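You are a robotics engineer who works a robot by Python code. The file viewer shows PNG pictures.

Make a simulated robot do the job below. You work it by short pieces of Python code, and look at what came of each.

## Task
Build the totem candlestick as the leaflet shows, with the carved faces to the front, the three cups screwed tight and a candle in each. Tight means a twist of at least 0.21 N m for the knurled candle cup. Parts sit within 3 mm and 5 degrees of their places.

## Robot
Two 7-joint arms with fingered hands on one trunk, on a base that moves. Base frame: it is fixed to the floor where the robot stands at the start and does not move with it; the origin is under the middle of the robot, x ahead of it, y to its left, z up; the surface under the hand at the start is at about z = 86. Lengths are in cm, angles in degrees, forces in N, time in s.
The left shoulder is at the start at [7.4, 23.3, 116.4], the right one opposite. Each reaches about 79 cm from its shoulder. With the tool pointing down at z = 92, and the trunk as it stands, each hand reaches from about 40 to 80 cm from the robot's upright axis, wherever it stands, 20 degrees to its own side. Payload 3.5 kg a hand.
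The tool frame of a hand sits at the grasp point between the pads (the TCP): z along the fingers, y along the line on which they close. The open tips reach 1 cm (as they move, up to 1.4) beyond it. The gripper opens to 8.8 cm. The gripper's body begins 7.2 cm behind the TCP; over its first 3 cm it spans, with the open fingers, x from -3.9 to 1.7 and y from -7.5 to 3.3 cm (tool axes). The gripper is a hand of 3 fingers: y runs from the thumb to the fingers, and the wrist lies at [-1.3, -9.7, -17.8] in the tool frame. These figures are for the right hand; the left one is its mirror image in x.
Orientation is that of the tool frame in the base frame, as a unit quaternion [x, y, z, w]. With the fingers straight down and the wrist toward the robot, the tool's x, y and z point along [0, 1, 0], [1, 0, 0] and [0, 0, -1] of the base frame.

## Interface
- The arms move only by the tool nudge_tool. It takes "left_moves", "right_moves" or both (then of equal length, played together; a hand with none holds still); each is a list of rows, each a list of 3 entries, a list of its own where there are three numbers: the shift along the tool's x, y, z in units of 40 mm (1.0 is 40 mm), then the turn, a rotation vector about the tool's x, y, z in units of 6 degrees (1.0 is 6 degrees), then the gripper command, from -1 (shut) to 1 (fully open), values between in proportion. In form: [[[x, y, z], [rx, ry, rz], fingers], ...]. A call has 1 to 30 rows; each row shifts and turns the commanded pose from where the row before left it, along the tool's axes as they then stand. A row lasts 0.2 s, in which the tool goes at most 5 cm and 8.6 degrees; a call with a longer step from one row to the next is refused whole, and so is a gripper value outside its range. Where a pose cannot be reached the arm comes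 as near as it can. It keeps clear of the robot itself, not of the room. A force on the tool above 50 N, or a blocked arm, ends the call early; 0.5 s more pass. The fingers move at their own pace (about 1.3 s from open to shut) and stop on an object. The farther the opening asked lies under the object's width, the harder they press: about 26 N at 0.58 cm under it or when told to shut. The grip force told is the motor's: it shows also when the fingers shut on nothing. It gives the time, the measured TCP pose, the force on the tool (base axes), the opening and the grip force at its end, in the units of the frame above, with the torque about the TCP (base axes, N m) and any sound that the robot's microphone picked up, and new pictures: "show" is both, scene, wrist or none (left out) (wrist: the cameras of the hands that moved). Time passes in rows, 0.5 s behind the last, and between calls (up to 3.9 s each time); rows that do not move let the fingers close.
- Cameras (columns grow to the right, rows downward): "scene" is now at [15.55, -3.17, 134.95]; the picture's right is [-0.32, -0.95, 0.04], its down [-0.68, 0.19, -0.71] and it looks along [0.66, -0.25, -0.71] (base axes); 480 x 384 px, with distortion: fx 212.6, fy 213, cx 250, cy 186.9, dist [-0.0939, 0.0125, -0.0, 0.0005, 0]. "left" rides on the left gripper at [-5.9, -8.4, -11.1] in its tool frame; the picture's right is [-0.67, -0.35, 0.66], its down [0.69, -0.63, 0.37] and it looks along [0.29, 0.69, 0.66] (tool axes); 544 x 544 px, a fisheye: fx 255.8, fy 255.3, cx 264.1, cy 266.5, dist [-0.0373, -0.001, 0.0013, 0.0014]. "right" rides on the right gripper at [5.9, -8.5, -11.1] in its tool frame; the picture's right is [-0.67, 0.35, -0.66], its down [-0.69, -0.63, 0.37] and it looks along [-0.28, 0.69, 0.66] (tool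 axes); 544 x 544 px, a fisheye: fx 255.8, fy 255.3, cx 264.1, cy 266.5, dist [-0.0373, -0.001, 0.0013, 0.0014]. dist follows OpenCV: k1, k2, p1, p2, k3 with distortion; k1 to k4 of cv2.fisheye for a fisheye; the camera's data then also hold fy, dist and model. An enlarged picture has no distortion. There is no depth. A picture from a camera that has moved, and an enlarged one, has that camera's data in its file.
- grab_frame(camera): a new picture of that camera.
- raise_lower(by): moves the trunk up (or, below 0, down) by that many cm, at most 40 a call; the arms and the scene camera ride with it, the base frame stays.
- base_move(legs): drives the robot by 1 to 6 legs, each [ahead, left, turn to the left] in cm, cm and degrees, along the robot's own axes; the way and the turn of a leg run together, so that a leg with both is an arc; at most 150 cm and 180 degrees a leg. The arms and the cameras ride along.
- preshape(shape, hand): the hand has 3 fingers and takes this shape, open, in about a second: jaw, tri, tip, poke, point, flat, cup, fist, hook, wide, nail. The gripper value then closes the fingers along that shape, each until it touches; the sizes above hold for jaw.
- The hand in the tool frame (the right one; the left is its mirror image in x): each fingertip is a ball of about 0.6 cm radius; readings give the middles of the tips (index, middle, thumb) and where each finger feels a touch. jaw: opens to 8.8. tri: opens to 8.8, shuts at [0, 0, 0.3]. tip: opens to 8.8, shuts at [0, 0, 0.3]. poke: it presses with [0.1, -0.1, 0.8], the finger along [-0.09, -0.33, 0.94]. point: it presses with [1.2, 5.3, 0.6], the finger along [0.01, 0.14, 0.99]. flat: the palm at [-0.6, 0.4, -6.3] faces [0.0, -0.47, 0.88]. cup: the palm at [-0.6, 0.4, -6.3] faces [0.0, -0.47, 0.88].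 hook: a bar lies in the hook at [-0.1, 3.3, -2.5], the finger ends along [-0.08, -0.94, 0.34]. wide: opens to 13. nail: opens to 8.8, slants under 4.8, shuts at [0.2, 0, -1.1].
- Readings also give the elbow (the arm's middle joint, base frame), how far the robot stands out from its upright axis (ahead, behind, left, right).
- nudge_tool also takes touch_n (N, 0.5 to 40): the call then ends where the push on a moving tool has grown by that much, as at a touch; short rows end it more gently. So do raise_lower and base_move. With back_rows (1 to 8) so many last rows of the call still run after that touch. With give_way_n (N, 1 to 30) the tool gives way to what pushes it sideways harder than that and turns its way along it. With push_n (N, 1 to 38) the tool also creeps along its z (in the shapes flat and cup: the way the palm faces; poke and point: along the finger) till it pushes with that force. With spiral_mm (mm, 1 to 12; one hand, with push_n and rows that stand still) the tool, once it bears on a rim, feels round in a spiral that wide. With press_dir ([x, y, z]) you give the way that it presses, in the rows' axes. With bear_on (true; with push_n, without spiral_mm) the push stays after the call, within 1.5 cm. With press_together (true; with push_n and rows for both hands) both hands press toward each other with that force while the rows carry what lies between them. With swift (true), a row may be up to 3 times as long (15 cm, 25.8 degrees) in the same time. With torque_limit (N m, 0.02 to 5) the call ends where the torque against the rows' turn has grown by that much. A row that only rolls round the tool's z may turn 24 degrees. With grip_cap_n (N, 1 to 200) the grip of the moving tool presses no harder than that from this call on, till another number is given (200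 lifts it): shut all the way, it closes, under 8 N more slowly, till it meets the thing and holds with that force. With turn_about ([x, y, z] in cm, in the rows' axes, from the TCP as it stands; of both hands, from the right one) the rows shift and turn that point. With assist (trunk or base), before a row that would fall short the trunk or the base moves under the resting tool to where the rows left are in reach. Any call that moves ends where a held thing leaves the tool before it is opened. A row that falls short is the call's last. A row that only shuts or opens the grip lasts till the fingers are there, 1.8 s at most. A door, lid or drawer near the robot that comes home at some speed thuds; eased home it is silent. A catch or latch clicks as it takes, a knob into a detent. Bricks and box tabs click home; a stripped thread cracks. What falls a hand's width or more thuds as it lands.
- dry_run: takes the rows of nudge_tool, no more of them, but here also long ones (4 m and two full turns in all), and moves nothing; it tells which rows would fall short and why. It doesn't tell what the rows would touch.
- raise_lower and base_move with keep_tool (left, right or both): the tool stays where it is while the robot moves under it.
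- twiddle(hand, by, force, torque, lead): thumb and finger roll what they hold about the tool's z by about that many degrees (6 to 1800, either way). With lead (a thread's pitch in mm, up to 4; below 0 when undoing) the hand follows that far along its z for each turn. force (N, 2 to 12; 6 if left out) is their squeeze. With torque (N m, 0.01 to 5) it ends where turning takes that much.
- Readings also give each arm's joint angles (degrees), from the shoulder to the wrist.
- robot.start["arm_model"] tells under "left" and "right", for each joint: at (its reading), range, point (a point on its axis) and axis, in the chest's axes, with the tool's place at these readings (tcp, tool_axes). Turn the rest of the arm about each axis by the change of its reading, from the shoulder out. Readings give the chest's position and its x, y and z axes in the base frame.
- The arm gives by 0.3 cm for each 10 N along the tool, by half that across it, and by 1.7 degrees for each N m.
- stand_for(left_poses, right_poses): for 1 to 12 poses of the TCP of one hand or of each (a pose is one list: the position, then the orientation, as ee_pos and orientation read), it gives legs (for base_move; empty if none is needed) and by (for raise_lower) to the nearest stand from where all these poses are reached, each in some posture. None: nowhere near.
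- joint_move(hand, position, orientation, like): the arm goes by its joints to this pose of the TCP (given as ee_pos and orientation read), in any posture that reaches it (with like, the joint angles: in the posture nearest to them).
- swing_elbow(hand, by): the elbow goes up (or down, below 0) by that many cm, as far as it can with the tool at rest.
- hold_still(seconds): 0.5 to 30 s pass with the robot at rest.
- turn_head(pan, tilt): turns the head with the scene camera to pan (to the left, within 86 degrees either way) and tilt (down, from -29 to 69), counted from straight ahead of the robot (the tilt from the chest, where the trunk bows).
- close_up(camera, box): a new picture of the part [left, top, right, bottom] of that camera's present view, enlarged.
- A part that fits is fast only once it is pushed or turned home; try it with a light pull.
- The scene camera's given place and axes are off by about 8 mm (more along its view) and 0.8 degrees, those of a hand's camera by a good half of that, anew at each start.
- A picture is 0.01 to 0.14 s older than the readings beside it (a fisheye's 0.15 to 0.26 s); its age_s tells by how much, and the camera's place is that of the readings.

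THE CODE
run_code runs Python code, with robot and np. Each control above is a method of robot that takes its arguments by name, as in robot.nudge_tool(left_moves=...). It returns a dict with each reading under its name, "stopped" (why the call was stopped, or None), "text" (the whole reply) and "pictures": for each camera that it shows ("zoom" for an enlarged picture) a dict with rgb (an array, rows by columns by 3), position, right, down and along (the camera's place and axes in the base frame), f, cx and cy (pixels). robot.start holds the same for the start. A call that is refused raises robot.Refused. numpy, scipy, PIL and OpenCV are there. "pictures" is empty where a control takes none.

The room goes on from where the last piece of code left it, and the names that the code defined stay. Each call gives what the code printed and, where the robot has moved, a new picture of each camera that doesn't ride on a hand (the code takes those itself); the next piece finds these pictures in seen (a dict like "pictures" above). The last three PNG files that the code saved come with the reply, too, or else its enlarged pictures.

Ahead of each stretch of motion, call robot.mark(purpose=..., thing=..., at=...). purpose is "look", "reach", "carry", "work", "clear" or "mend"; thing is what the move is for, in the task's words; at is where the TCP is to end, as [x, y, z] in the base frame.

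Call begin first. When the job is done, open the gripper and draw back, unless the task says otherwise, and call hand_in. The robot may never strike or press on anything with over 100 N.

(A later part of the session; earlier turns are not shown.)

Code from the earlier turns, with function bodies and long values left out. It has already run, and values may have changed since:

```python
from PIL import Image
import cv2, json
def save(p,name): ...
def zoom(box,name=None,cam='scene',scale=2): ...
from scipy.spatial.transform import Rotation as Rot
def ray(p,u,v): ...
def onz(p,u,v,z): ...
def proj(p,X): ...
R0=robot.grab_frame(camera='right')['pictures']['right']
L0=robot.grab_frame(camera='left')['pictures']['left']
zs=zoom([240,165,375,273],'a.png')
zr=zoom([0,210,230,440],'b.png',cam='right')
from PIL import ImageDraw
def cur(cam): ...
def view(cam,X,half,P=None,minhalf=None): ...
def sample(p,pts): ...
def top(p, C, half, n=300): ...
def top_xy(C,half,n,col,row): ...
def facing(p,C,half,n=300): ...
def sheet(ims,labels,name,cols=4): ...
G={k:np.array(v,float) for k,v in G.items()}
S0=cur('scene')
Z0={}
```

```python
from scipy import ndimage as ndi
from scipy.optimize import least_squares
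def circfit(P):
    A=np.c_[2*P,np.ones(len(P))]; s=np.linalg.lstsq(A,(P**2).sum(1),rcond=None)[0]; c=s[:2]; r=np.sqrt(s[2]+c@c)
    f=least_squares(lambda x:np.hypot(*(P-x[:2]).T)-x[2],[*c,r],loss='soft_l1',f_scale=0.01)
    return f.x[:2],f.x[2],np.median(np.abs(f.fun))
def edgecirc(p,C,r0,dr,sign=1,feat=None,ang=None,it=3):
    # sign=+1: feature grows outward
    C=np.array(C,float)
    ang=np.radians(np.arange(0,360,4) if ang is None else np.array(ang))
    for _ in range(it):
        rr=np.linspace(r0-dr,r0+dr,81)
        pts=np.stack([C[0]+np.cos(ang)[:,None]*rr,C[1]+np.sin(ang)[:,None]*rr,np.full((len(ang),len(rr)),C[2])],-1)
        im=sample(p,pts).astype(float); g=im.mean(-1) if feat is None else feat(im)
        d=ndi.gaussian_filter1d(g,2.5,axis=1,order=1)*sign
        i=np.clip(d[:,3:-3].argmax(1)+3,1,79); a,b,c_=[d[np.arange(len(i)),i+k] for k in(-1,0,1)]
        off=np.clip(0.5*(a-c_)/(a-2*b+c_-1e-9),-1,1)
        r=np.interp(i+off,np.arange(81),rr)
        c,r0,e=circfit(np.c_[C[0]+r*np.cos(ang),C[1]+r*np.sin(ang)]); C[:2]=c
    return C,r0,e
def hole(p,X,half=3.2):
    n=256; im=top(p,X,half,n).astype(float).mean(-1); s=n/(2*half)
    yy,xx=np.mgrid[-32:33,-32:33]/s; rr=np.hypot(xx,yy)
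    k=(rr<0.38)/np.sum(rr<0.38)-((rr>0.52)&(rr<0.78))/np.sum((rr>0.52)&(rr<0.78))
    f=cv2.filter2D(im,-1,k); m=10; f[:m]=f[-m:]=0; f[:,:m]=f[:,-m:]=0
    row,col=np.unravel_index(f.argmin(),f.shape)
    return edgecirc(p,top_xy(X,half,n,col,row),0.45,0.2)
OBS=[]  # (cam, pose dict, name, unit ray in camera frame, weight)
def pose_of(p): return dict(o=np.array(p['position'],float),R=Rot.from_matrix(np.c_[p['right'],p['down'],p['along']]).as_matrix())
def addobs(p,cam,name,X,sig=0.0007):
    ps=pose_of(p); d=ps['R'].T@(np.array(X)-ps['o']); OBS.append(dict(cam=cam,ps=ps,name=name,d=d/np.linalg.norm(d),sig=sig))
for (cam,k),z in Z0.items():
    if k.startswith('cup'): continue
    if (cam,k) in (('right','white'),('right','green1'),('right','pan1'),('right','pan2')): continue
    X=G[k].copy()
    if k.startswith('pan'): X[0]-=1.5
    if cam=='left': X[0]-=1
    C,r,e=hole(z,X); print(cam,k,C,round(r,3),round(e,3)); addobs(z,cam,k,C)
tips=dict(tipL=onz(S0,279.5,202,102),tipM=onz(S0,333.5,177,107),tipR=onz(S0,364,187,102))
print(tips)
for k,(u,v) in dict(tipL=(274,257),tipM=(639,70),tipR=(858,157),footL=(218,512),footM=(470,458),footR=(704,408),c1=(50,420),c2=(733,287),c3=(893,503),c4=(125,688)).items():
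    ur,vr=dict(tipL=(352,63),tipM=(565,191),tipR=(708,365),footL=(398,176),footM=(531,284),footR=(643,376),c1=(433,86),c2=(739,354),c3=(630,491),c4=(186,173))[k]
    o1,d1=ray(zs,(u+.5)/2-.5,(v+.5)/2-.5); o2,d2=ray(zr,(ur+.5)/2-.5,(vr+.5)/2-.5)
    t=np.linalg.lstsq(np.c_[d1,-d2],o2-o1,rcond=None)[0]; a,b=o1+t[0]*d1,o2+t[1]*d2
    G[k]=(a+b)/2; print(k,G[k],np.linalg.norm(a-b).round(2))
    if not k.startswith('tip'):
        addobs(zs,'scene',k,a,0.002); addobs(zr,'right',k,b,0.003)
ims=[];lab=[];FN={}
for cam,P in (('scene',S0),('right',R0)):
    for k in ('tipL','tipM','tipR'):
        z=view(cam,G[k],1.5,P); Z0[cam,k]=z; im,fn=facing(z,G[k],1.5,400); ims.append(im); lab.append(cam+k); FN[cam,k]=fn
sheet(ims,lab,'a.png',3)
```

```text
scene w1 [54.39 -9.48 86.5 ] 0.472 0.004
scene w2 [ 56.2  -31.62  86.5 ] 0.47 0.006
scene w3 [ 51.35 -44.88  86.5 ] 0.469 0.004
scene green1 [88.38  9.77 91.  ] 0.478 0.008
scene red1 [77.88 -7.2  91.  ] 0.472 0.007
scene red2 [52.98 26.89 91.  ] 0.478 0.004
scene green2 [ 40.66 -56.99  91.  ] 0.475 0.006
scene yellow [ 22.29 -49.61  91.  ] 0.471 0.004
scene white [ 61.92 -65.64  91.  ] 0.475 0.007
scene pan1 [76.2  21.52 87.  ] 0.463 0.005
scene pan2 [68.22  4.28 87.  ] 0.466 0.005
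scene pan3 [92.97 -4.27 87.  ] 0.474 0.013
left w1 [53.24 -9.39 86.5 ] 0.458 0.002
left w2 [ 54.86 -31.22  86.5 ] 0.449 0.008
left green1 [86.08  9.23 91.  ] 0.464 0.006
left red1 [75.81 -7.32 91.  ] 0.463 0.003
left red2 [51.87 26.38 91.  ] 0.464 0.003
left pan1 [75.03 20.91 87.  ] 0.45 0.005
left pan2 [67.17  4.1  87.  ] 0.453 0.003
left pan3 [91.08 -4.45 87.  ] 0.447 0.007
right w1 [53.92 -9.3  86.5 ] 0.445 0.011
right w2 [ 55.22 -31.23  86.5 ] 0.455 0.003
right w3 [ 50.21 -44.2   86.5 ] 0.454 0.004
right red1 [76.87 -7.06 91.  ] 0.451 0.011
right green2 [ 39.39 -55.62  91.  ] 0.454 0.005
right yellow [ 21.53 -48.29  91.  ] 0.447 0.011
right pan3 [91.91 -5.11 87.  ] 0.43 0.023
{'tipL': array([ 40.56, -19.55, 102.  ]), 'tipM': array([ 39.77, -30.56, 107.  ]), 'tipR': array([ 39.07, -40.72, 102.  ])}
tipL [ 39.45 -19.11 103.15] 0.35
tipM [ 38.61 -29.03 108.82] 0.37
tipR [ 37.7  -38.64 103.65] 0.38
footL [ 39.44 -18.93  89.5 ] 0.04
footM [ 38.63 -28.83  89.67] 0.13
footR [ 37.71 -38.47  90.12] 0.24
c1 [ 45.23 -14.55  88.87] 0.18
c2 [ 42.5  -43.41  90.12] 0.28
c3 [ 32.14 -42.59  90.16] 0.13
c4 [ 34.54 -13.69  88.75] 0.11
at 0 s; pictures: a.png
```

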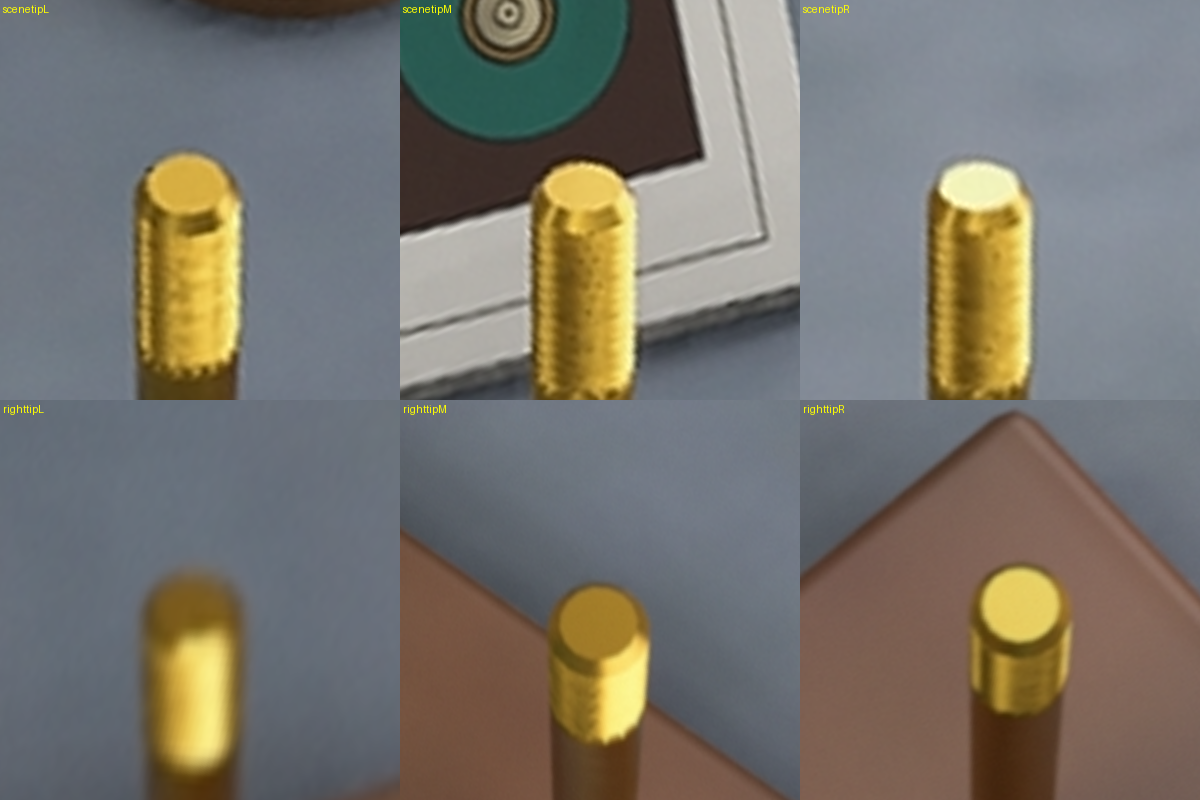

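```python
for (cam,k),uv in {('scene','tipL'):(187,182),('scene','tipM'):(183,186),('scene','tipR'):(178,187),('right','tipL'):(193,200),('right','tipM'):(198,222),('right','tipR'):(221,205)}.items():
    addobs(Z0[cam,k],cam,k,FN[cam,k](*uv),0.002 if (cam,k)==('right','tipL') else 0.0007)
CAL={c:np.zeros(6) for c in ('scene','left','right')}
def fixpose(ps,c):
    return ps['o']+ps['R']@c[3:], ps['R']@Rot.from_rotvec(c[:3]).as_matrix()
def corr(p,cam=None):
    cam=cam or p['cam']; o,R=fixpose(pose_of(p),CAL[cam]); q=dict(p); q.update(position=o,right=R[:,0],down=R[:,1],along=R[:,2],raw=p); return q
GROUPS=[['w1','w2','w3'],['pan1','pan2','pan3'],['green1','red1','red2','green2','yellow'],['tipL','tipR'],['footL','footM','footR','c1','c2','c3','c4']]
KNOWN={}
def ba(verbose=True,posesig=0.05,extra=None):
    cams=['scene','left','right']; names=sorted({o['name'] for o in OBS}); ni={n:i for i,n in enumerate(names)}
    keys=sorted({(o['cam'],tuple(o['ps']['o'])) for o in OBS}); ki={k:i for i,k in enumerate(keys)}
    x0=np.r_[np.concatenate([CAL[c] for c in cams]),np.concatenate([G[n] for n in names]),np.zeros(6*len(keys))]
    oc=np.array([cams.index(o['cam']) for o in OBS]); on=np.array([ni[o['name']] for o in OBS]); ok=np.array([ki[o['cam'],tuple(o['ps']['o'])] for o in OBS])
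    oo=np.array([o['ps']['o'] for o in OBS]); oR=np.array([o['ps']['R'] for o in OBS]); od=np.array([o['d'] for o in OBS]); sg=np.array([o['sig'] for o in OBS])
    def f(x,det=False):
        C=x[:18].reshape(3,6); P=x[18:18+3*len(names)].reshape(-1,3); N=x[18+3*len(names):].reshape(-1,6)
        c=C[oc]+N[ok]
        o=oo+np.einsum('nij,nj->ni',oR,c[:,3:]); R=oR@Rot.from_rotvec(c[:,:3]).as_matrix()
        v=np.einsum('nji,nj->ni',R,P[on]-o); v/=np.linalg.norm(v,axis=1,keepdims=True)
        e=(v-od)
        if det: return e,C,P,N
        r=[(e/sg[:,None]).ravel(),C[0]/np.array([.008,.008,.008,.45,.45,.8]),(C[1:]/np.array([.005,.005,.005,.28,.28,.45])).ravel(),(N/np.array([.001]*3+[posesig]*3)).ravel()]
        for g in GROUPS:
            zz=np.array([P[ni[n],2] for n in g if n in ni]); r.append((zz-zz.mean())/(0.01 if g[0]!='footL' else 0.08))
        for s in 'LMR': r.append((P[ni['tip'+s],:2]-P[ni['foot'+s],:2])/0.05)
        r.append((P[ni['tipL'],:2]+P[ni['tipR'],:2]-2*P[ni['tipM'],:2])/0.02)
        for n,(X,s) in KNOWN.items():
            if n in ni: r.append((P[ni[n]]-X)/s)
        r.append(((P-x0[18:18+3*len(names)].reshape(-1,3))/30).ravel())
        if extra: r.append(extra(P,ni))
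        return np.concatenate(r)
    s=least_squares(f,x0,x_scale='jac')
    e,C,P,N=f(s.x,True); cov=np.linalg.pinv(s.jac.T@s.jac); sd=np.sqrt(np.diag(cov))
    for i,c in enumerate(cams):
        CAL[c]=C[i]; print(c,np.degrees(C[i,:3]),C[i,3:],'sd',np.degrees(sd[6*i:6*i+3]),sd[6*i+3:6*i+6])
    for n in names:
        G[n]=P[ni[n]]
        if verbose is True or (verbose and n in verbose): print(n,G[n],'sd',sd[18+3*ni[n]:21+3*ni[n]])
    w=np.linalg.norm(e,axis=1)/sg; print('cost',2*s.cost,'n',len(OBS),'worst',[(OBS[i]['cam'],OBS[i]['name'],round(w[i],1)) for i in np.argsort(-w)[:5]],'pose noise',np.abs(N[:,3:]).max().round(3))
GROUPS[2].append('white')
ba()
ST=robot.start
def tool(h,st=None):
    st=st or ST; return np.array(st[h+'_ee_pos']),Rot.from_quat(st[h+'_orientation']).as_matrix()
def circ(im,uv,col=(255,0,0)):
    im=np.ascontiguousarray(im); cv2.polylines(im,[np.round(uv*16).astype(np.int32)],True,col,1,cv2.LINE_AA,4); return im
ims=[];lab=[]
for cam,h in (('right','right'),('left','left'),('scene','right'),('scene','left')):
    p,R=tool(h)
    for j,t in enumerate(ST[h+'_fingertips']):
        X=p+R@np.array(t); z=corr(view(cam,X,2)); im,fn=facing(z,X,2,300)
        a=np.linspace(0,2*np.pi,40); ims.append(circ(im,149.5+45*np.c_[np.cos(a),np.sin(a)])); lab.append(f'{cam} {h} {j}')
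sheet(ims,lab,'a.png',3)
```

```text
scene [-0.5   0.4   0.26] [-0.2   0.25  0.21] sd [0.13 0.17 0.15] [0.24 0.24 0.34]
left [ 0.05 -0.    0.11] [-0.02 -0.2   0.01] sd [0.18 0.17 0.17] [0.24 0.21 0.33]
right [ 0.05  0.05 -0.61] [-0.05  0.04 -0.24] sd [0.14 0.15 0.15] [0.23 0.24 0.3 ]
c1 [ 44.75 -14.54  88.54] sd [0.31 0.22 0.55]
c2 [ 42.55 -44.15  88.57] sd [0.32 0.4  0.55]
c3 [ 31.87 -43.35  88.57] sd [0.29 0.39 0.55]
c4 [ 34.04 -13.64  88.52] sd [0.27 0.22 0.55]
footL [ 39.14 -19.    88.59] sd [0.27 0.21 0.55]
footM [ 38.37 -29.02  88.58] sd [0.27 0.25 0.55]
footR [ 37.58 -39.04  88.58] sd [0.27 0.33 0.55]
green1 [85.86  9.   91.44] sd [0.68 0.37 0.51]
green2 [ 39.26 -55.69  91.44] sd [0.3  0.51 0.51]
pan1 [75.69 21.09 86.45] sd [0.58 0.49 0.58]
pan2 [67.66  4.03 86.45] sd [0.49 0.31 0.58]
pan3 [91.89 -4.69 86.45] sd [0.75 0.29 0.58]
red1 [75.65 -7.37 91.44] sd [0.56 0.25 0.51]
red2 [52.   26.07 91.44] sd [0.36 0.52 0.51]
tipL [ 39.13 -19.02 102.77] sd [0.26 0.2  0.4 ]
tipM [ 38.36 -29.03 108.29] sd [0.26 0.25 0.35]
tipR [ 37.57 -39.04 102.77] sd [0.27 0.33 0.4 ]
w1 [53.37 -9.48 86.54] sd [0.36 0.22 0.57]
w2 [ 54.93 -31.31  86.54] sd [0.38 0.28 0.57]
w3 [ 50.07 -44.35  86.54] sd [0.35 0.39 0.57]
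white [ 59.76 -64.07  91.44] sd [0.45 0.62 0.51]
yellow [ 21.42 -48.51  91.44] sd [0.3  0.43 0.51]
cost 22.67865447247088 n 47 worst [('right', 'footL', np.float64(1.7)), ('right', 'c4', np.float64(1.4)), ('scene', 'c4', np.float64(1.0)), ('right', 'footM', np.float64(1.0)), ('right', 'tipL', np.float64(0.8))] pose noise 0.006
at 0 s; pictures: a.png
```

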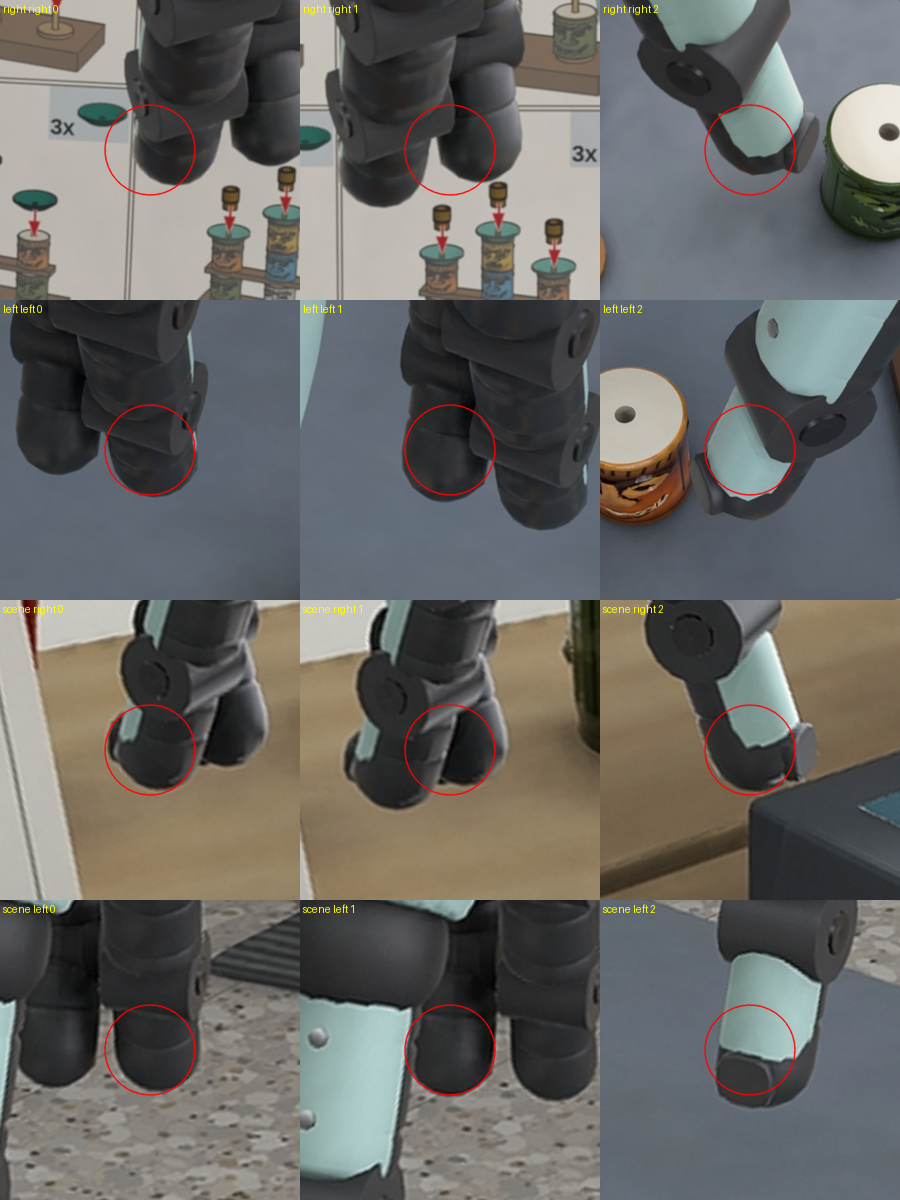

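```python
def unwrap(p,C,r=2.75,a0=None,span=180,h0=-5.7,h1=0.3,ppd=3):
    # columns: azimuth growing to the right as seen from outside
    if a0 is None: a0=np.degrees(np.arctan2(*(p['position']-C)[[1,0]]))%360
    a=np.radians(a0+(np.arange(int(span*ppd)+1)/ppd-span/2)); hh=np.linspace(h1,h0,int((h1-h0)/(r*np.pi/180/ppd)))
    pts=np.stack(np.broadcast_arrays(C[0]+r*np.cos(a)[None],C[1]+r*np.sin(a)[None],C[2]+hh[:,None]),-1)
    im=sample(p,pts); I=Image.fromarray(im); d=ImageDraw.Draw(I)
    for t in range(int((a0-span/2)//10+1)*10,int(a0+span/2),10):
        x=(t-a0+span/2)*ppd; d.line([x,I.height-8,x,I.height],fill=(255,255,0)); 
        if t%20==0: d.text((x-8,I.height-20),str(t%360),fill=(255,255,0))
    return np.array(I),a0
ims=[];lab=[];ZH={}
for k in ['green1','green2','white','red1','red2','yellow']:
    z=view('scene',G[k]-[0,0,2.7],4.5,S0); ZH['scene',k]=z; im,a0=unwrap(corr(z),G[k]); ims.append(im); lab.append(f'{k} {a0:.0f}')
sheet(ims,lab,'a.png',2)
ims=[];lab=[]
for cam,k in [('left','green1'),('left','red1'),('left','red2'),('right','red1'),('right','green2'),('right','yellow')]:
    z=view(cam,G[k]-[0,0,2.7],4.5); ZH[cam,k]=z; im,a0=unwrap(corr(z),G[k]); ims.append(im); lab.append(f'{cam} {k} {a0:.0f}')
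sheet(ims,lab,'b.png',2)
```

```text
at 0 s; pictures: a.png, b.png
```

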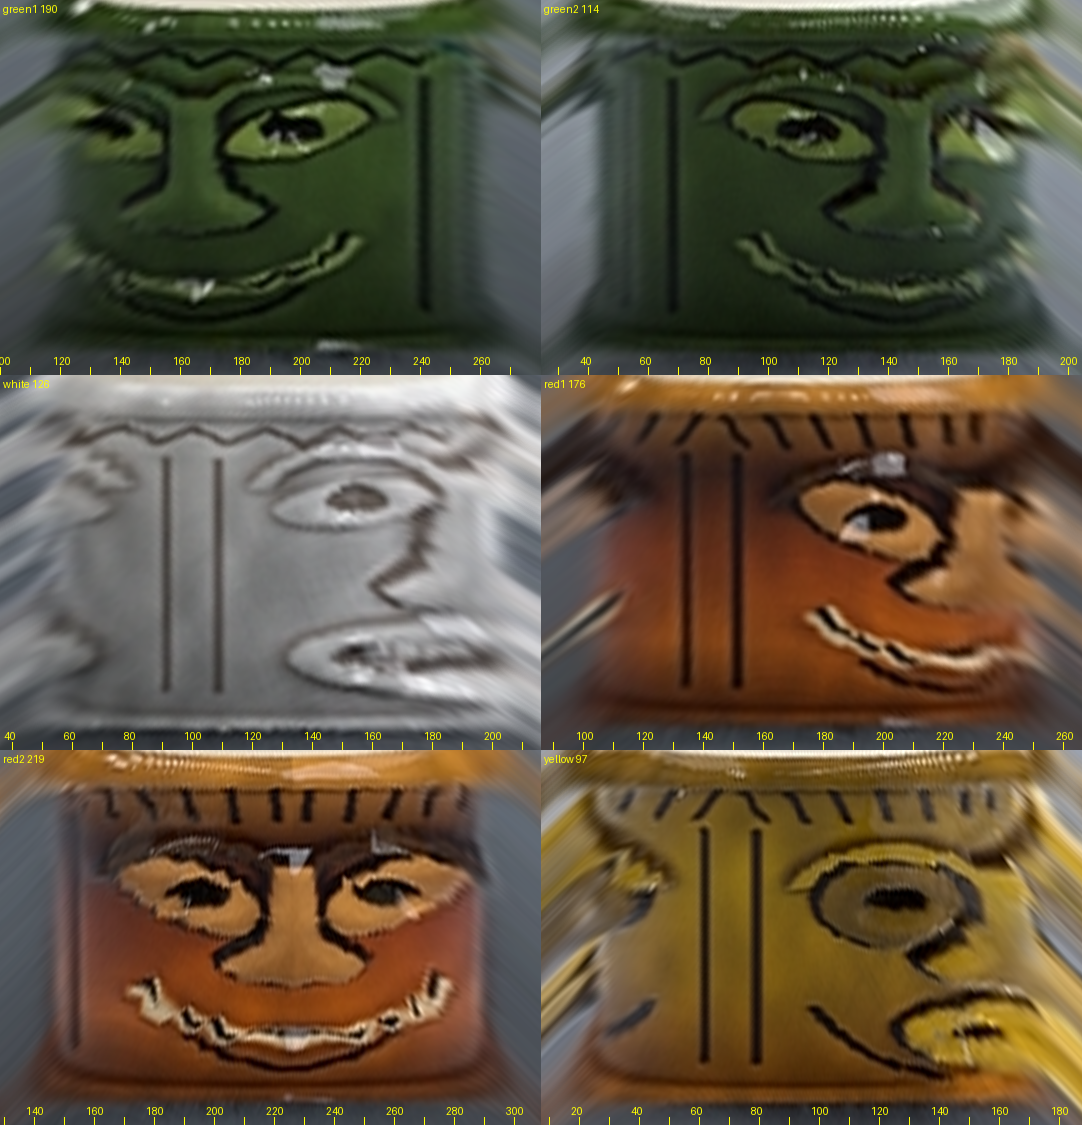

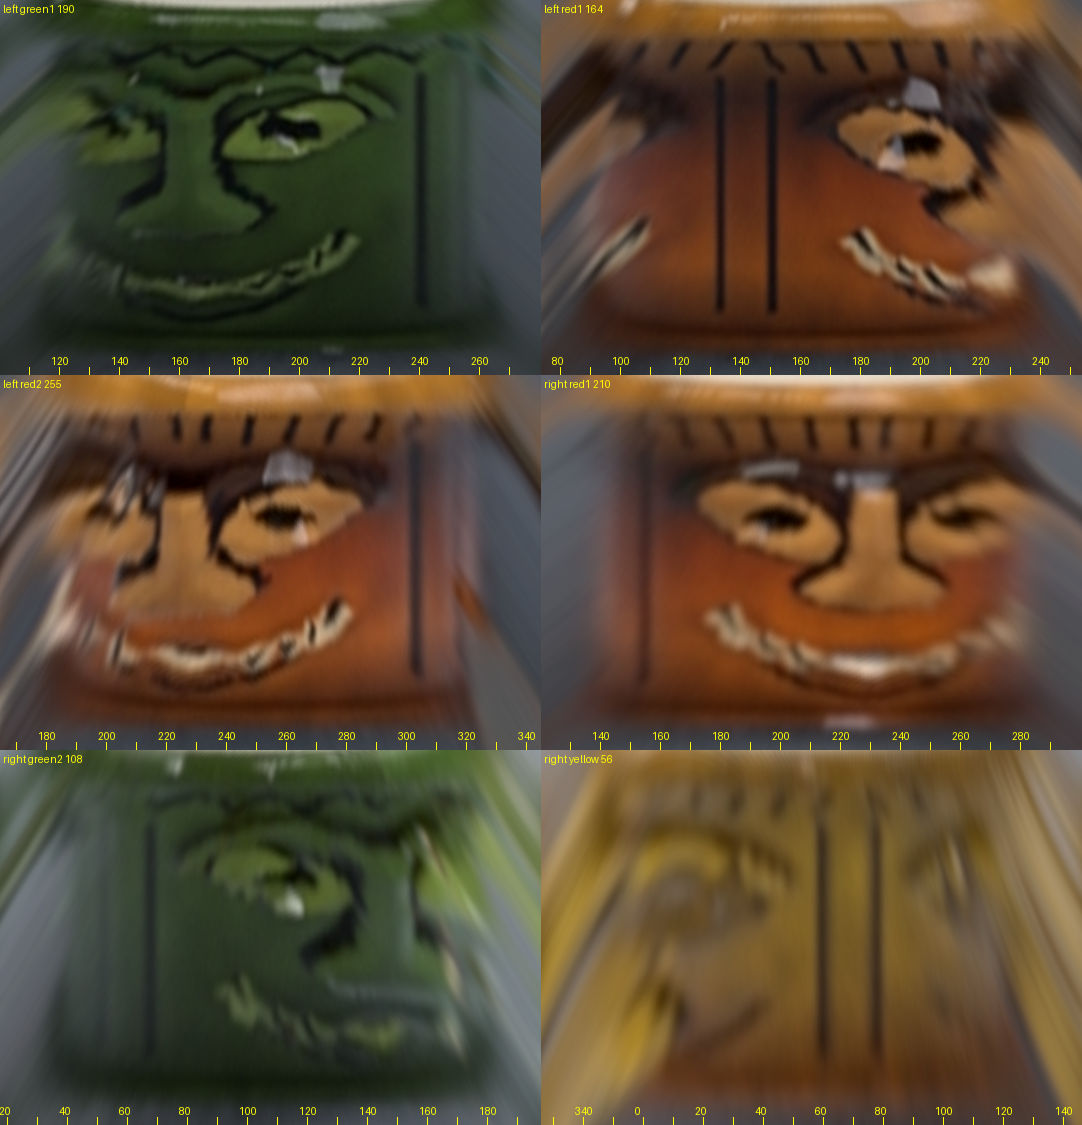

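```python
AM=robot.start['arm_model']
def chest(st=None):
    st=st or ST; return np.array(st['chest position']),np.array(st['chest axes']).T
def fk(h,q,ch=None,full=False):
    m=AM[h]; c,Rc=ch or chest(); R=np.eye(3); t=np.zeros(3); pts=[]; axs=[]
    for i in range(7):
        a=np.array(m['axis'][i]); p=np.array(m['point'][i])
        pts.append(c+Rc@(R@p+t)); axs.append(Rc@R@a)
        Ri=Rot.from_rotvec(a/np.linalg.norm(a)*np.radians(q[i]-m['at'][i])).as_matrix()
        t=R@(p-Ri@p)+t; R=R@Ri
    P=c+Rc@(R@np.array(m['tcp'])+t); RR=Rc@R@np.array(m['tool_axes']).T
    return (P,RR,np.array(pts),np.array(axs)) if full else (P,RR)
for h in ('left','right'):
    P,RR,pts,_=fk(h,ST[h+'_joint angles'],full=True); print(P,RR.round(3).tolist()); print(pts)
def ik(h,P,R,q0,ch=None,it=60):
    lo,hi=np.array(AM[h]['range']).T; q=np.array(q0,float)
    for _ in range(it):
        p,r,pts,axs=fk(h,q,ch,True)
        e=np.r_[P-p,20*Rot.from_matrix(R@r.T).as_rotvec()]
        J=np.r_[np.cross(axs,p-pts).T,20*axs.T]
        Ji=J.T@np.linalg.inv(J@J.T+1.0*np.eye(6))
        m=np.minimum(q-lo,hi-q); g=np.where(m<25,np.sign((lo+hi)/2-q)*(25-m)/25,0)*0.05
        dq=np.degrees(Ji@e+(np.eye(7)-Ji@J)@g); dq*=min(1,15/max(1e-9,np.abs(dq).max()))
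        q=np.clip(q+dq,lo+1,hi-1)
        if np.linalg.norm(e)<0.02 and np.abs(dq).max()<0.3: break
    return q,np.linalg.norm(e),np.minimum(q-lo,hi-q).min()
def ori(h,yaw,tilt=0,pitch=0):
    # yaw: heading of tool y; tilt: lean about the closing axis, index side up
    R0_=np.array([[0,1,0],[1,0,0],[0,0,-1.]]).T
    s=1 if h=='right' else -1
    return Rot.from_euler('z',yaw,degrees=True).as_matrix()@R0_@Rot.from_euler('y',s*tilt,degrees=True).as_matrix()@Rot.from_euler('x',pitch,degrees=True).as_matrix()
def pose7(P,R): return [float(x) for x in P]+[float(x) for x in Rot.from_matrix(R).as_quat()]
print(ori('right',0,30))
for nm,h,P,R in [('green1','left',[85.9,9,90.2],ori('left',30,30)),('pan3','left',[91.9,-4.7,87.2],ori('left',0,0)),('pan3t','left',[91.9,-4.7,87.2],ori('left',20,30)),('red1','left',[75.6,-7.4,90.2],ori('left',0,0)),('white','right',[59.8,-64,90.2],ori('right',-45,30)),('blue','right',[70,-68,90.2],ori('right',-45,0)),('yellow','right',[21.4,-48.5,90.2],ori('right',-45,0)),('rodR','left',[37.6,-39,105],ori('left',-45,0))]:
    r=robot.stand_for(**{h+'_poses':[pose7(P,R)]}); print(nm,r['text'],ik(h,np.array(P),R,ST[h+'_joint angles']))
```

```text
[ 53.18   7.85 117.24] [[-0.001, 1.0, 0.001], [1.0, 0.0, -0.0], [-0.0, 0.001, -1.0]]
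[[  5.19  17.29 114.3 ]
 [  7.43  23.31 116.34]
 [ 15.29  27.3  118.31]
 [ 34.61  34.16 124.04]
 [ 39.22  26.78 128.08]
 [ 43.47   9.12 135.  ]
 [ 46.79   9.13 130.61]]
[ 40.32 -38.61 117.38] [[-0.001, 1.0, 0.002], [1.0, 0.001, -0.0], [-0.0, 0.002, -1.0]]
[[  5.19 -17.32 114.3 ]
 [  6.5  -23.92 114.55]
 [  4.43 -30.32 120.59]
 [  2.41 -45.44 135.41]
 [ 11.9  -44.96 136.72]
 [ 30.6  -39.88 135.14]
 [ 33.92 -39.89 130.75]]
[[ 0.    1.    0.  ]
 [ 0.87  0.    0.5 ]
 [ 0.5   0.   -0.87]]
green1 legs: [[7.5, 0.0, 0.0], [0.0, 0.0, -15.0]]
by: -20.0 (array([ 89.03,  18.24, -95.96,  22.46,  83.34, -29.66,  93.28]), np.float64(7.483334398365882), np.float64(20.46413236859193))
pan3 legs: [[7.5, 0.0, 0.0], [0.0, 0.0, -30.0]]
by: -20.0 (array([ 86.58,   6.37, -87.78,  18.  ,  65.6 , -40.99,  65.37]), np.float64(20.75328671604256), np.float64(16.0))
pan3t legs: [[7.5, 0.0, 0.0], [0.0, 0.0, -30.0]]
by: -20.0 (array([ 84.06,   6.12, -97.11,  14.13,  74.97, -23.95,  91.89]), np.float64(18.818092838552708), np.float64(12.134491336175687))
red1 legs: [[7.5, 0.0, 0.0], [0.0, 0.0, -15.0]]
by: -20.0 (array([ 92.43,  -0.42, -70.53,  18.  ,  65.78, -58.14,  64.96]), np.float64(6.552622342151396), np.float64(16.000000000000004))
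white legs: [[0.0, -7.5, 0.0]]
by: -20.0 (array([ 45.03,  69.51, -26.5 ,  40.39, 102.07, -48.02,  34.65]), np.float64(0.003296128038959089), np.float64(38.38708077785714))
blue legs: [[-7.5, -45.0, 0.0], [0.0, 0.0, 60.0]]
by: 0.0 (array([-65.  , 146.  ,  49.03,  20.15, 158.87, -39.73,  22.91]), np.float64(42.91922148525419), np.float64(1.0))
yellow legs: []
by: 10.0 (array([  58.62,  140.73, -106.52,  143.  ,   27.45,  -47.9 ,  128.72]), np.float64(6.058220618934617), np.float64(1.0))
rodR legs: [[-7.5, -22.5, 0.0]]
by: 0.0 (array([132.05, -22.  , -70.16,  13.45, 108.94, -70.93,  51.4 ]), np.float64(9.068954932993494), np.float64(1.0))
at 0 s; pictures: scene
```

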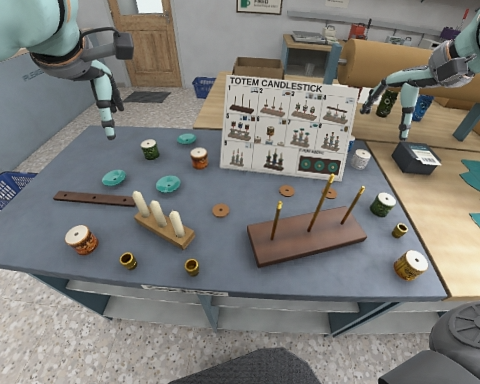

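```python
ims=[top(corr(P,c),np.array([20,-5,z]),70,500) for P,c,z in ((S0,'scene',25),(L0,'left',25),(R0,'right',25))]
sheet(ims,['scene z25','left','right'],'a.png',3)
zoom([0,240,480,384],'b.png',scale=2.5)
Sc=corr(S0,'scene')
im=top(Sc,np.array([60,-15,86]),75,1050); I=Image.fromarray(im); d=ImageDraw.Draw(I)
for x in range(-10,140,10): r=524.5-(x-60)*7; d.line([0,r,1050,r],fill=(255,255,0) if x%50==0 else (120,120,60)); d.text((2,r),str(x),fill=(255,0,0))
for y in range(-90,61,10): c=524.5-(y+15)*7; d.line([c,0,c,1050],fill=(255,255,0) if y%50==0 else (120,120,60)); d.text((c,2),str(y),fill=(255,0,0))
I.save('c.png')
```

```text
at 0 s; pictures: a.png, b.png, c.png
```

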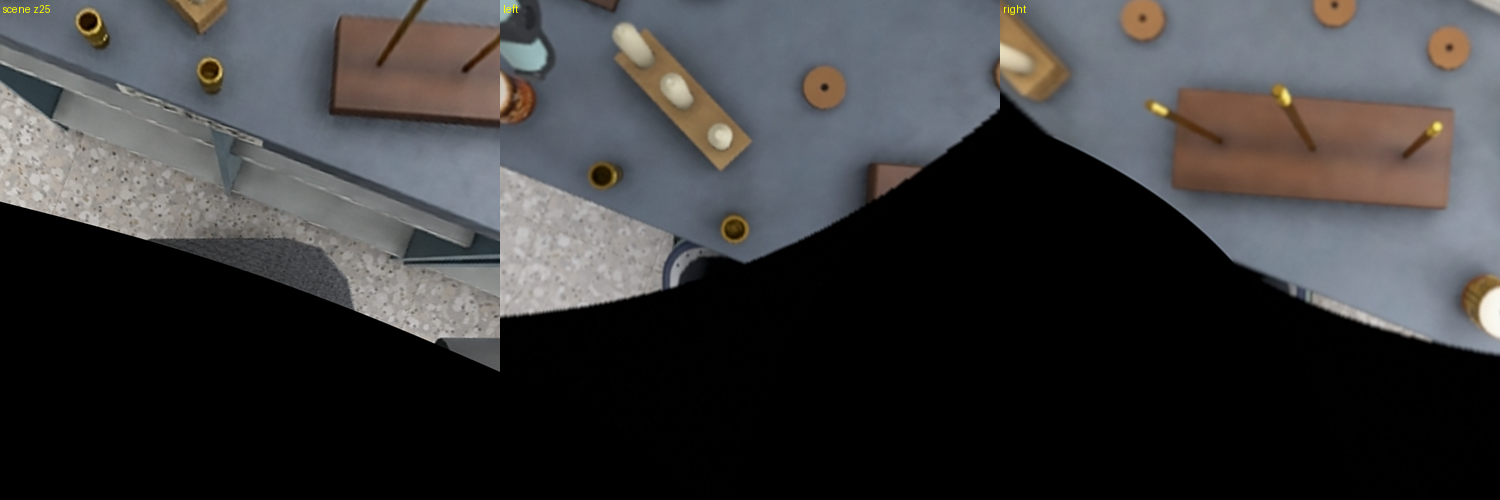

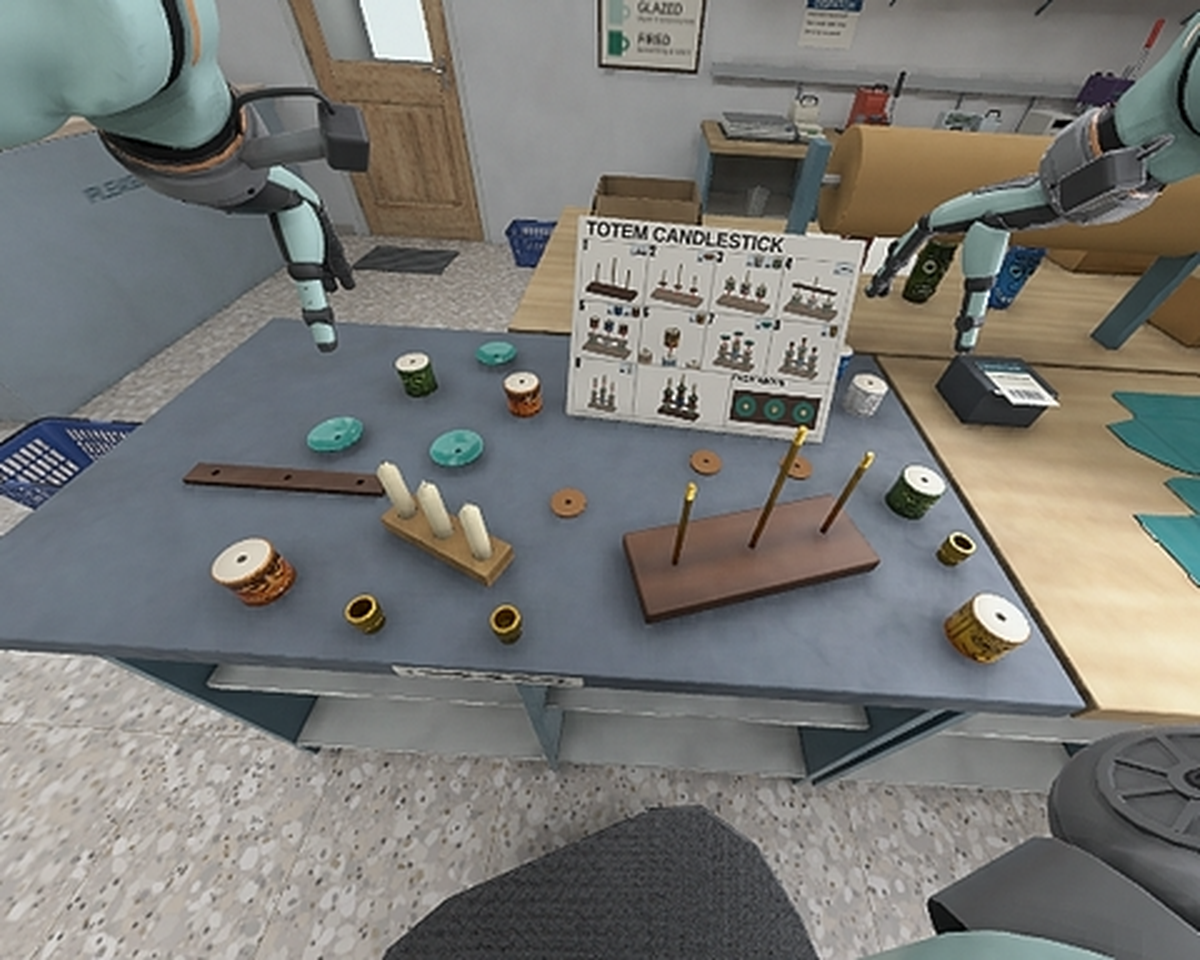

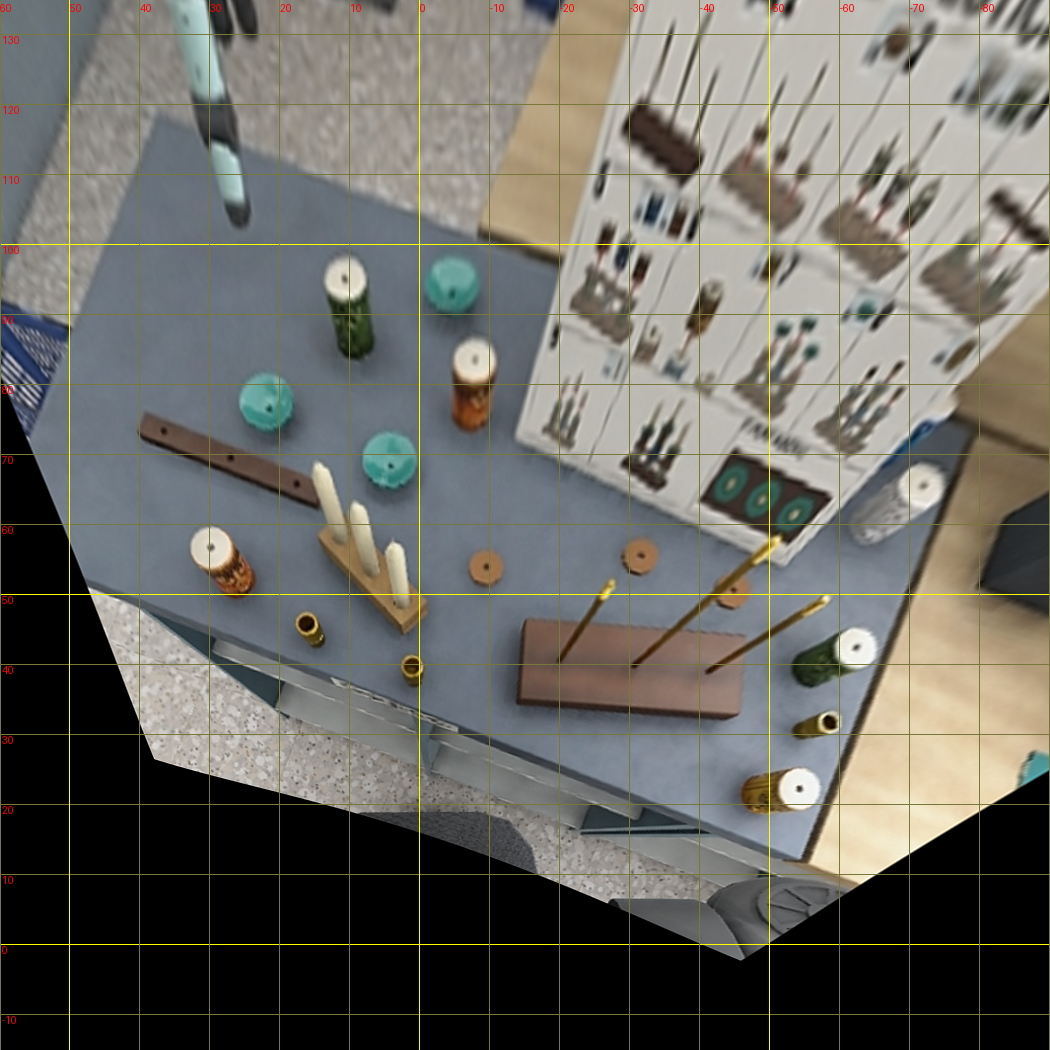

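```python
def toolplane(p,h,ax,val,rng=((-22,8),(-26,4)),s=25,st=None):
    P,R=tool(h,st); (a0,a1),(z0,z1)=rng
    A=np.arange(a0,a1,1/s); Zs=np.arange(z0,z1,1/s)
    pts=np.zeros((len(Zs),len(A),3)); pts[...,2]=Zs[:,None]; pts[...,ax]=val; pts[...,1-ax]=A[None]
    I=Image.fromarray(sample(p,pts@R.T+P)); d=ImageDraw.Draw(I)
    for a in range(a0,a1,2): d.line([(a-a0)*s,0,(a-a0)*s,I.height],fill=(255,255,0) if a==0 else (200,120,120)); d.text(((a-a0)*s+2,2),str(a),fill=(255,0,0))
    for z in range(z0,z1,2): d.line([0,(z-z0)*s,I.width,(z-z0)*s],fill=(255,255,0) if z==0 else (200,120,120)); d.text((2,(z-z0)*s+2),str(z),fill=(255,0,0))
    return np.array(I)
zr_=corr(zoom([340,0,480,150]),'scene'); zl_=corr(zoom([0,0,180,150]),'scene')
Image.fromarray(toolplane(zr_,'right',0,0)).save('a.png')
Image.fromarray(toolplane(zl_,'left',1,-8,rng=((-14,16),(-26,4)))).save('b.png')
zoom([340,0,480,150],'c.png')
def rel(h,P,R,g=1,st=None,fr=None):
    p,r=fr or tool(h,st)
    return [list(map(float,r.T@(np.array(P)-p)/4)),list(map(float,np.degrees(Rot.from_matrix(r.T@R).as_rotvec())/6)),g]
for x in (75,80,85,90,95):
    print(x,robot.dry_run(left_moves=[rel('left',[x,23,87],ori('left',0,0))])['text'])
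```

```text
75 every row is in reach
left fingertips at the last pose, as now bent (base frame): [[79.8, 22.6, 87.1], [79.9, 24.0, 87.0], [69.9, 23.1, 87.2]]
80 left hand would fall short: row 1 (row 1: the arm is stretched; short by 6.5 cm and 0.0 degrees; the last pose is in reach with the trunk moved by -20.0 cm; with assist the robot looks for a place from which the rows are in reach)
left fingertips at the last pose, as now bent (base frame): [[84.8, 22.6, 87.1], [84.9, 24.0, 87.0], [74.9, 23.1, 87.2]]
85 left hand would fall short: row 1 (row 1: the arm is stretched; short by 12.8 cm and 0.0 degrees; no clear posture reaches the last pose from here; it does with the base 10.0 cm ahead and 0.0 to the left and the trunk moved by -15.0; with assist the robot looks for a place from which the rows are in reach)
left fingertips at the last pose, as now bent (base frame): [[89.8, 22.6, 87.1], [89.9, 24.0, 87.0], [79.9, 23.1, 87.2]]
90 left hand would fall short: row 1 (row 1: the arm is stretched; short by 18.6 cm and 0.0 degrees; no clear posture reaches the last pose from here; it does with the base 20.0 cm ahead and 0.0 to the left; with assist the robot looks for a place from which the rows are in reach)
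left fingertips at the last pose, as now bent (base frame): [[94.8, 22.6, 87.1], [94.9, 24.0, 87.0], [84.9, 23.1, 87.2]]
95 left hand would fall short: row 1 (row 1: the arm is stretched; short by 24.2 cm and 0.0 degrees; no clear posture reaches the last pose from here; it does with the base 20.0 cm ahead and 0.0 to the left and the trunk moved by -15.0; with assist the robot looks for a place from which the rows are in reach)
left fingertips at the last pose, as now bent (base frame): [[99.8, 22.6, 87.1], [99.9, 24.0, 87.0], [89.9, 23.1, 87.2]]
at 0 s; pictures: scene, a.png, b.png, c.png
```

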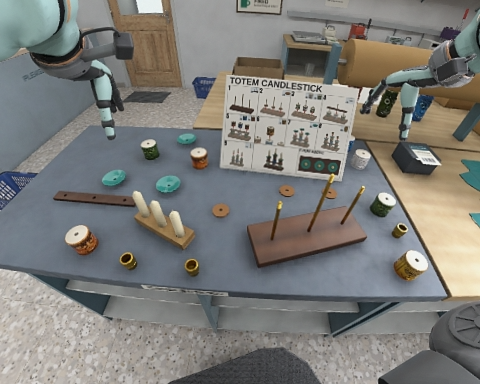

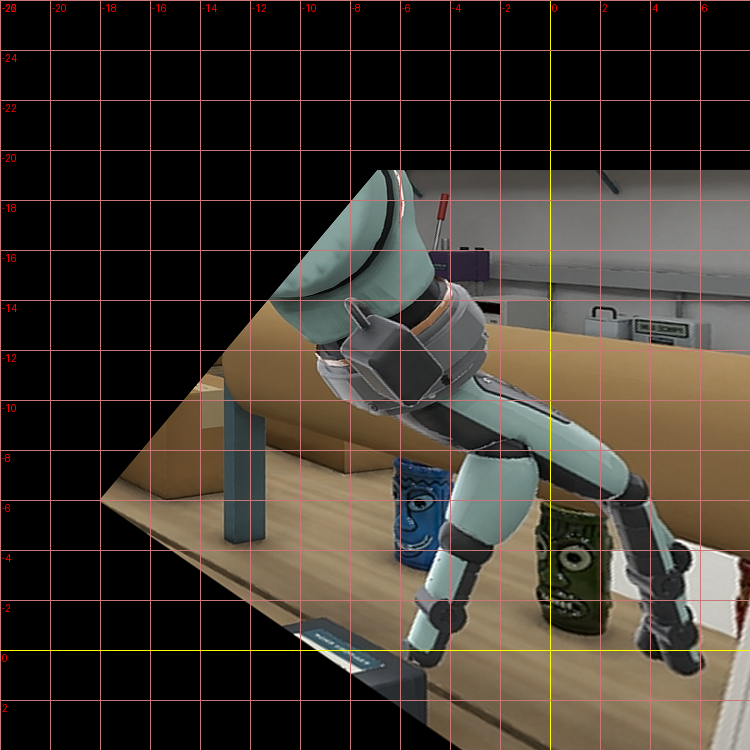

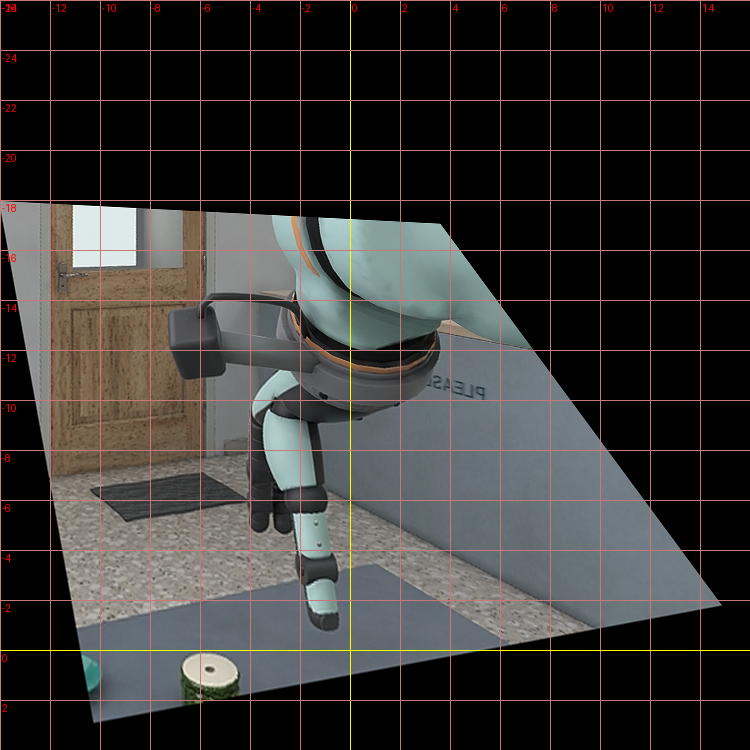

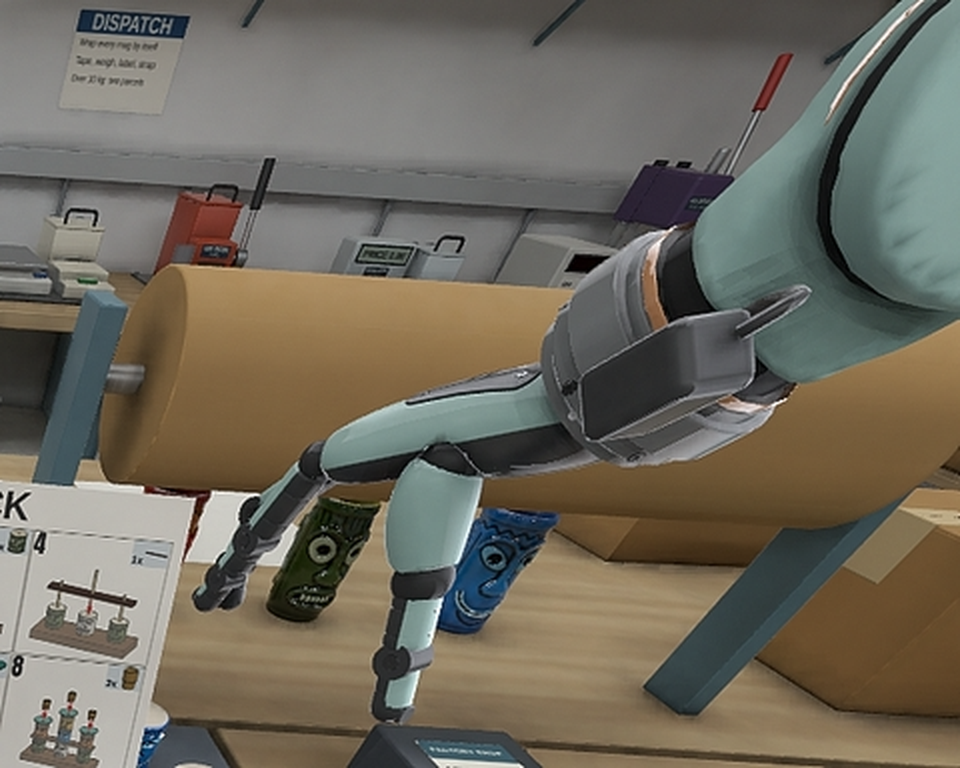

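```python
def tri(obs):
    A=np.zeros((3,3)); b=np.zeros(3); rs=[]
    for o,d in obs: M=np.eye(3)-np.outer(d,d); A+=M; b+=M@o; rs.append((M,o))
    X=np.linalg.solve(A,b); return X,max(np.linalg.norm(M@(X-o)) for M,o in rs)
Sc,Lc,Rc=corr(S0,'scene'),corr(L0,'left'),corr(R0,'right')
print('TL',tri([ray(Sc,227,76),ray(Lc,329,66),ray(Rc,261,94)]))
print('BL',tri([ray(Sc,221,169),ray(Lc,411,202),ray(Rc,149,166)]))
print('BR',tri([ray(Sc,342,180),ray(Rc,226,338)]))
zz=corr(zoom([335,75,385,175],'a.png'),'scene')
for nm,uv in dict(c1=(135,192),c2=(154,201),c3=(173,212)).items(): print(nm,onz(Sc,*uv,96))
zc=corr(view('left',[53,7,92],9),'left'); zc2=corr(view('scene',[53,7,92],9),'scene')
a,fa=facing(zc,[53,7,92],11,600); b,fb=facing(zc2,[53,7,92],11,600); sheet([a,b],['left','scene'],'b.png')
zb=corr(view('scene',[68.5,26,86.8],14),'scene'); zb2=corr(view('left',[68.5,26,86.8],14),'left')
sheet([top(zb,np.array([68.5,26,86.8]),15,600),top(zb2,np.array([68.5,26,86.8]),15,600)],['scene','left'],'c.png')
```

```text
TL (array([ 84.71, -20.08, 112.25]), np.float64(0.2966694904713062))
BL (array([ 72.28, -13.95,  85.72]), np.float64(0.4238388811312962))
BR (array([ 53.28, -50.96,  87.62]), np.float64(0.20850584511626893))
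c1 [57.4 10.9 96. ]
c2 [53.03  6.39 96.  ]
c3 [48.41  2.31 96.  ]
at 0 s; pictures: a.png, b.png, c.png
```

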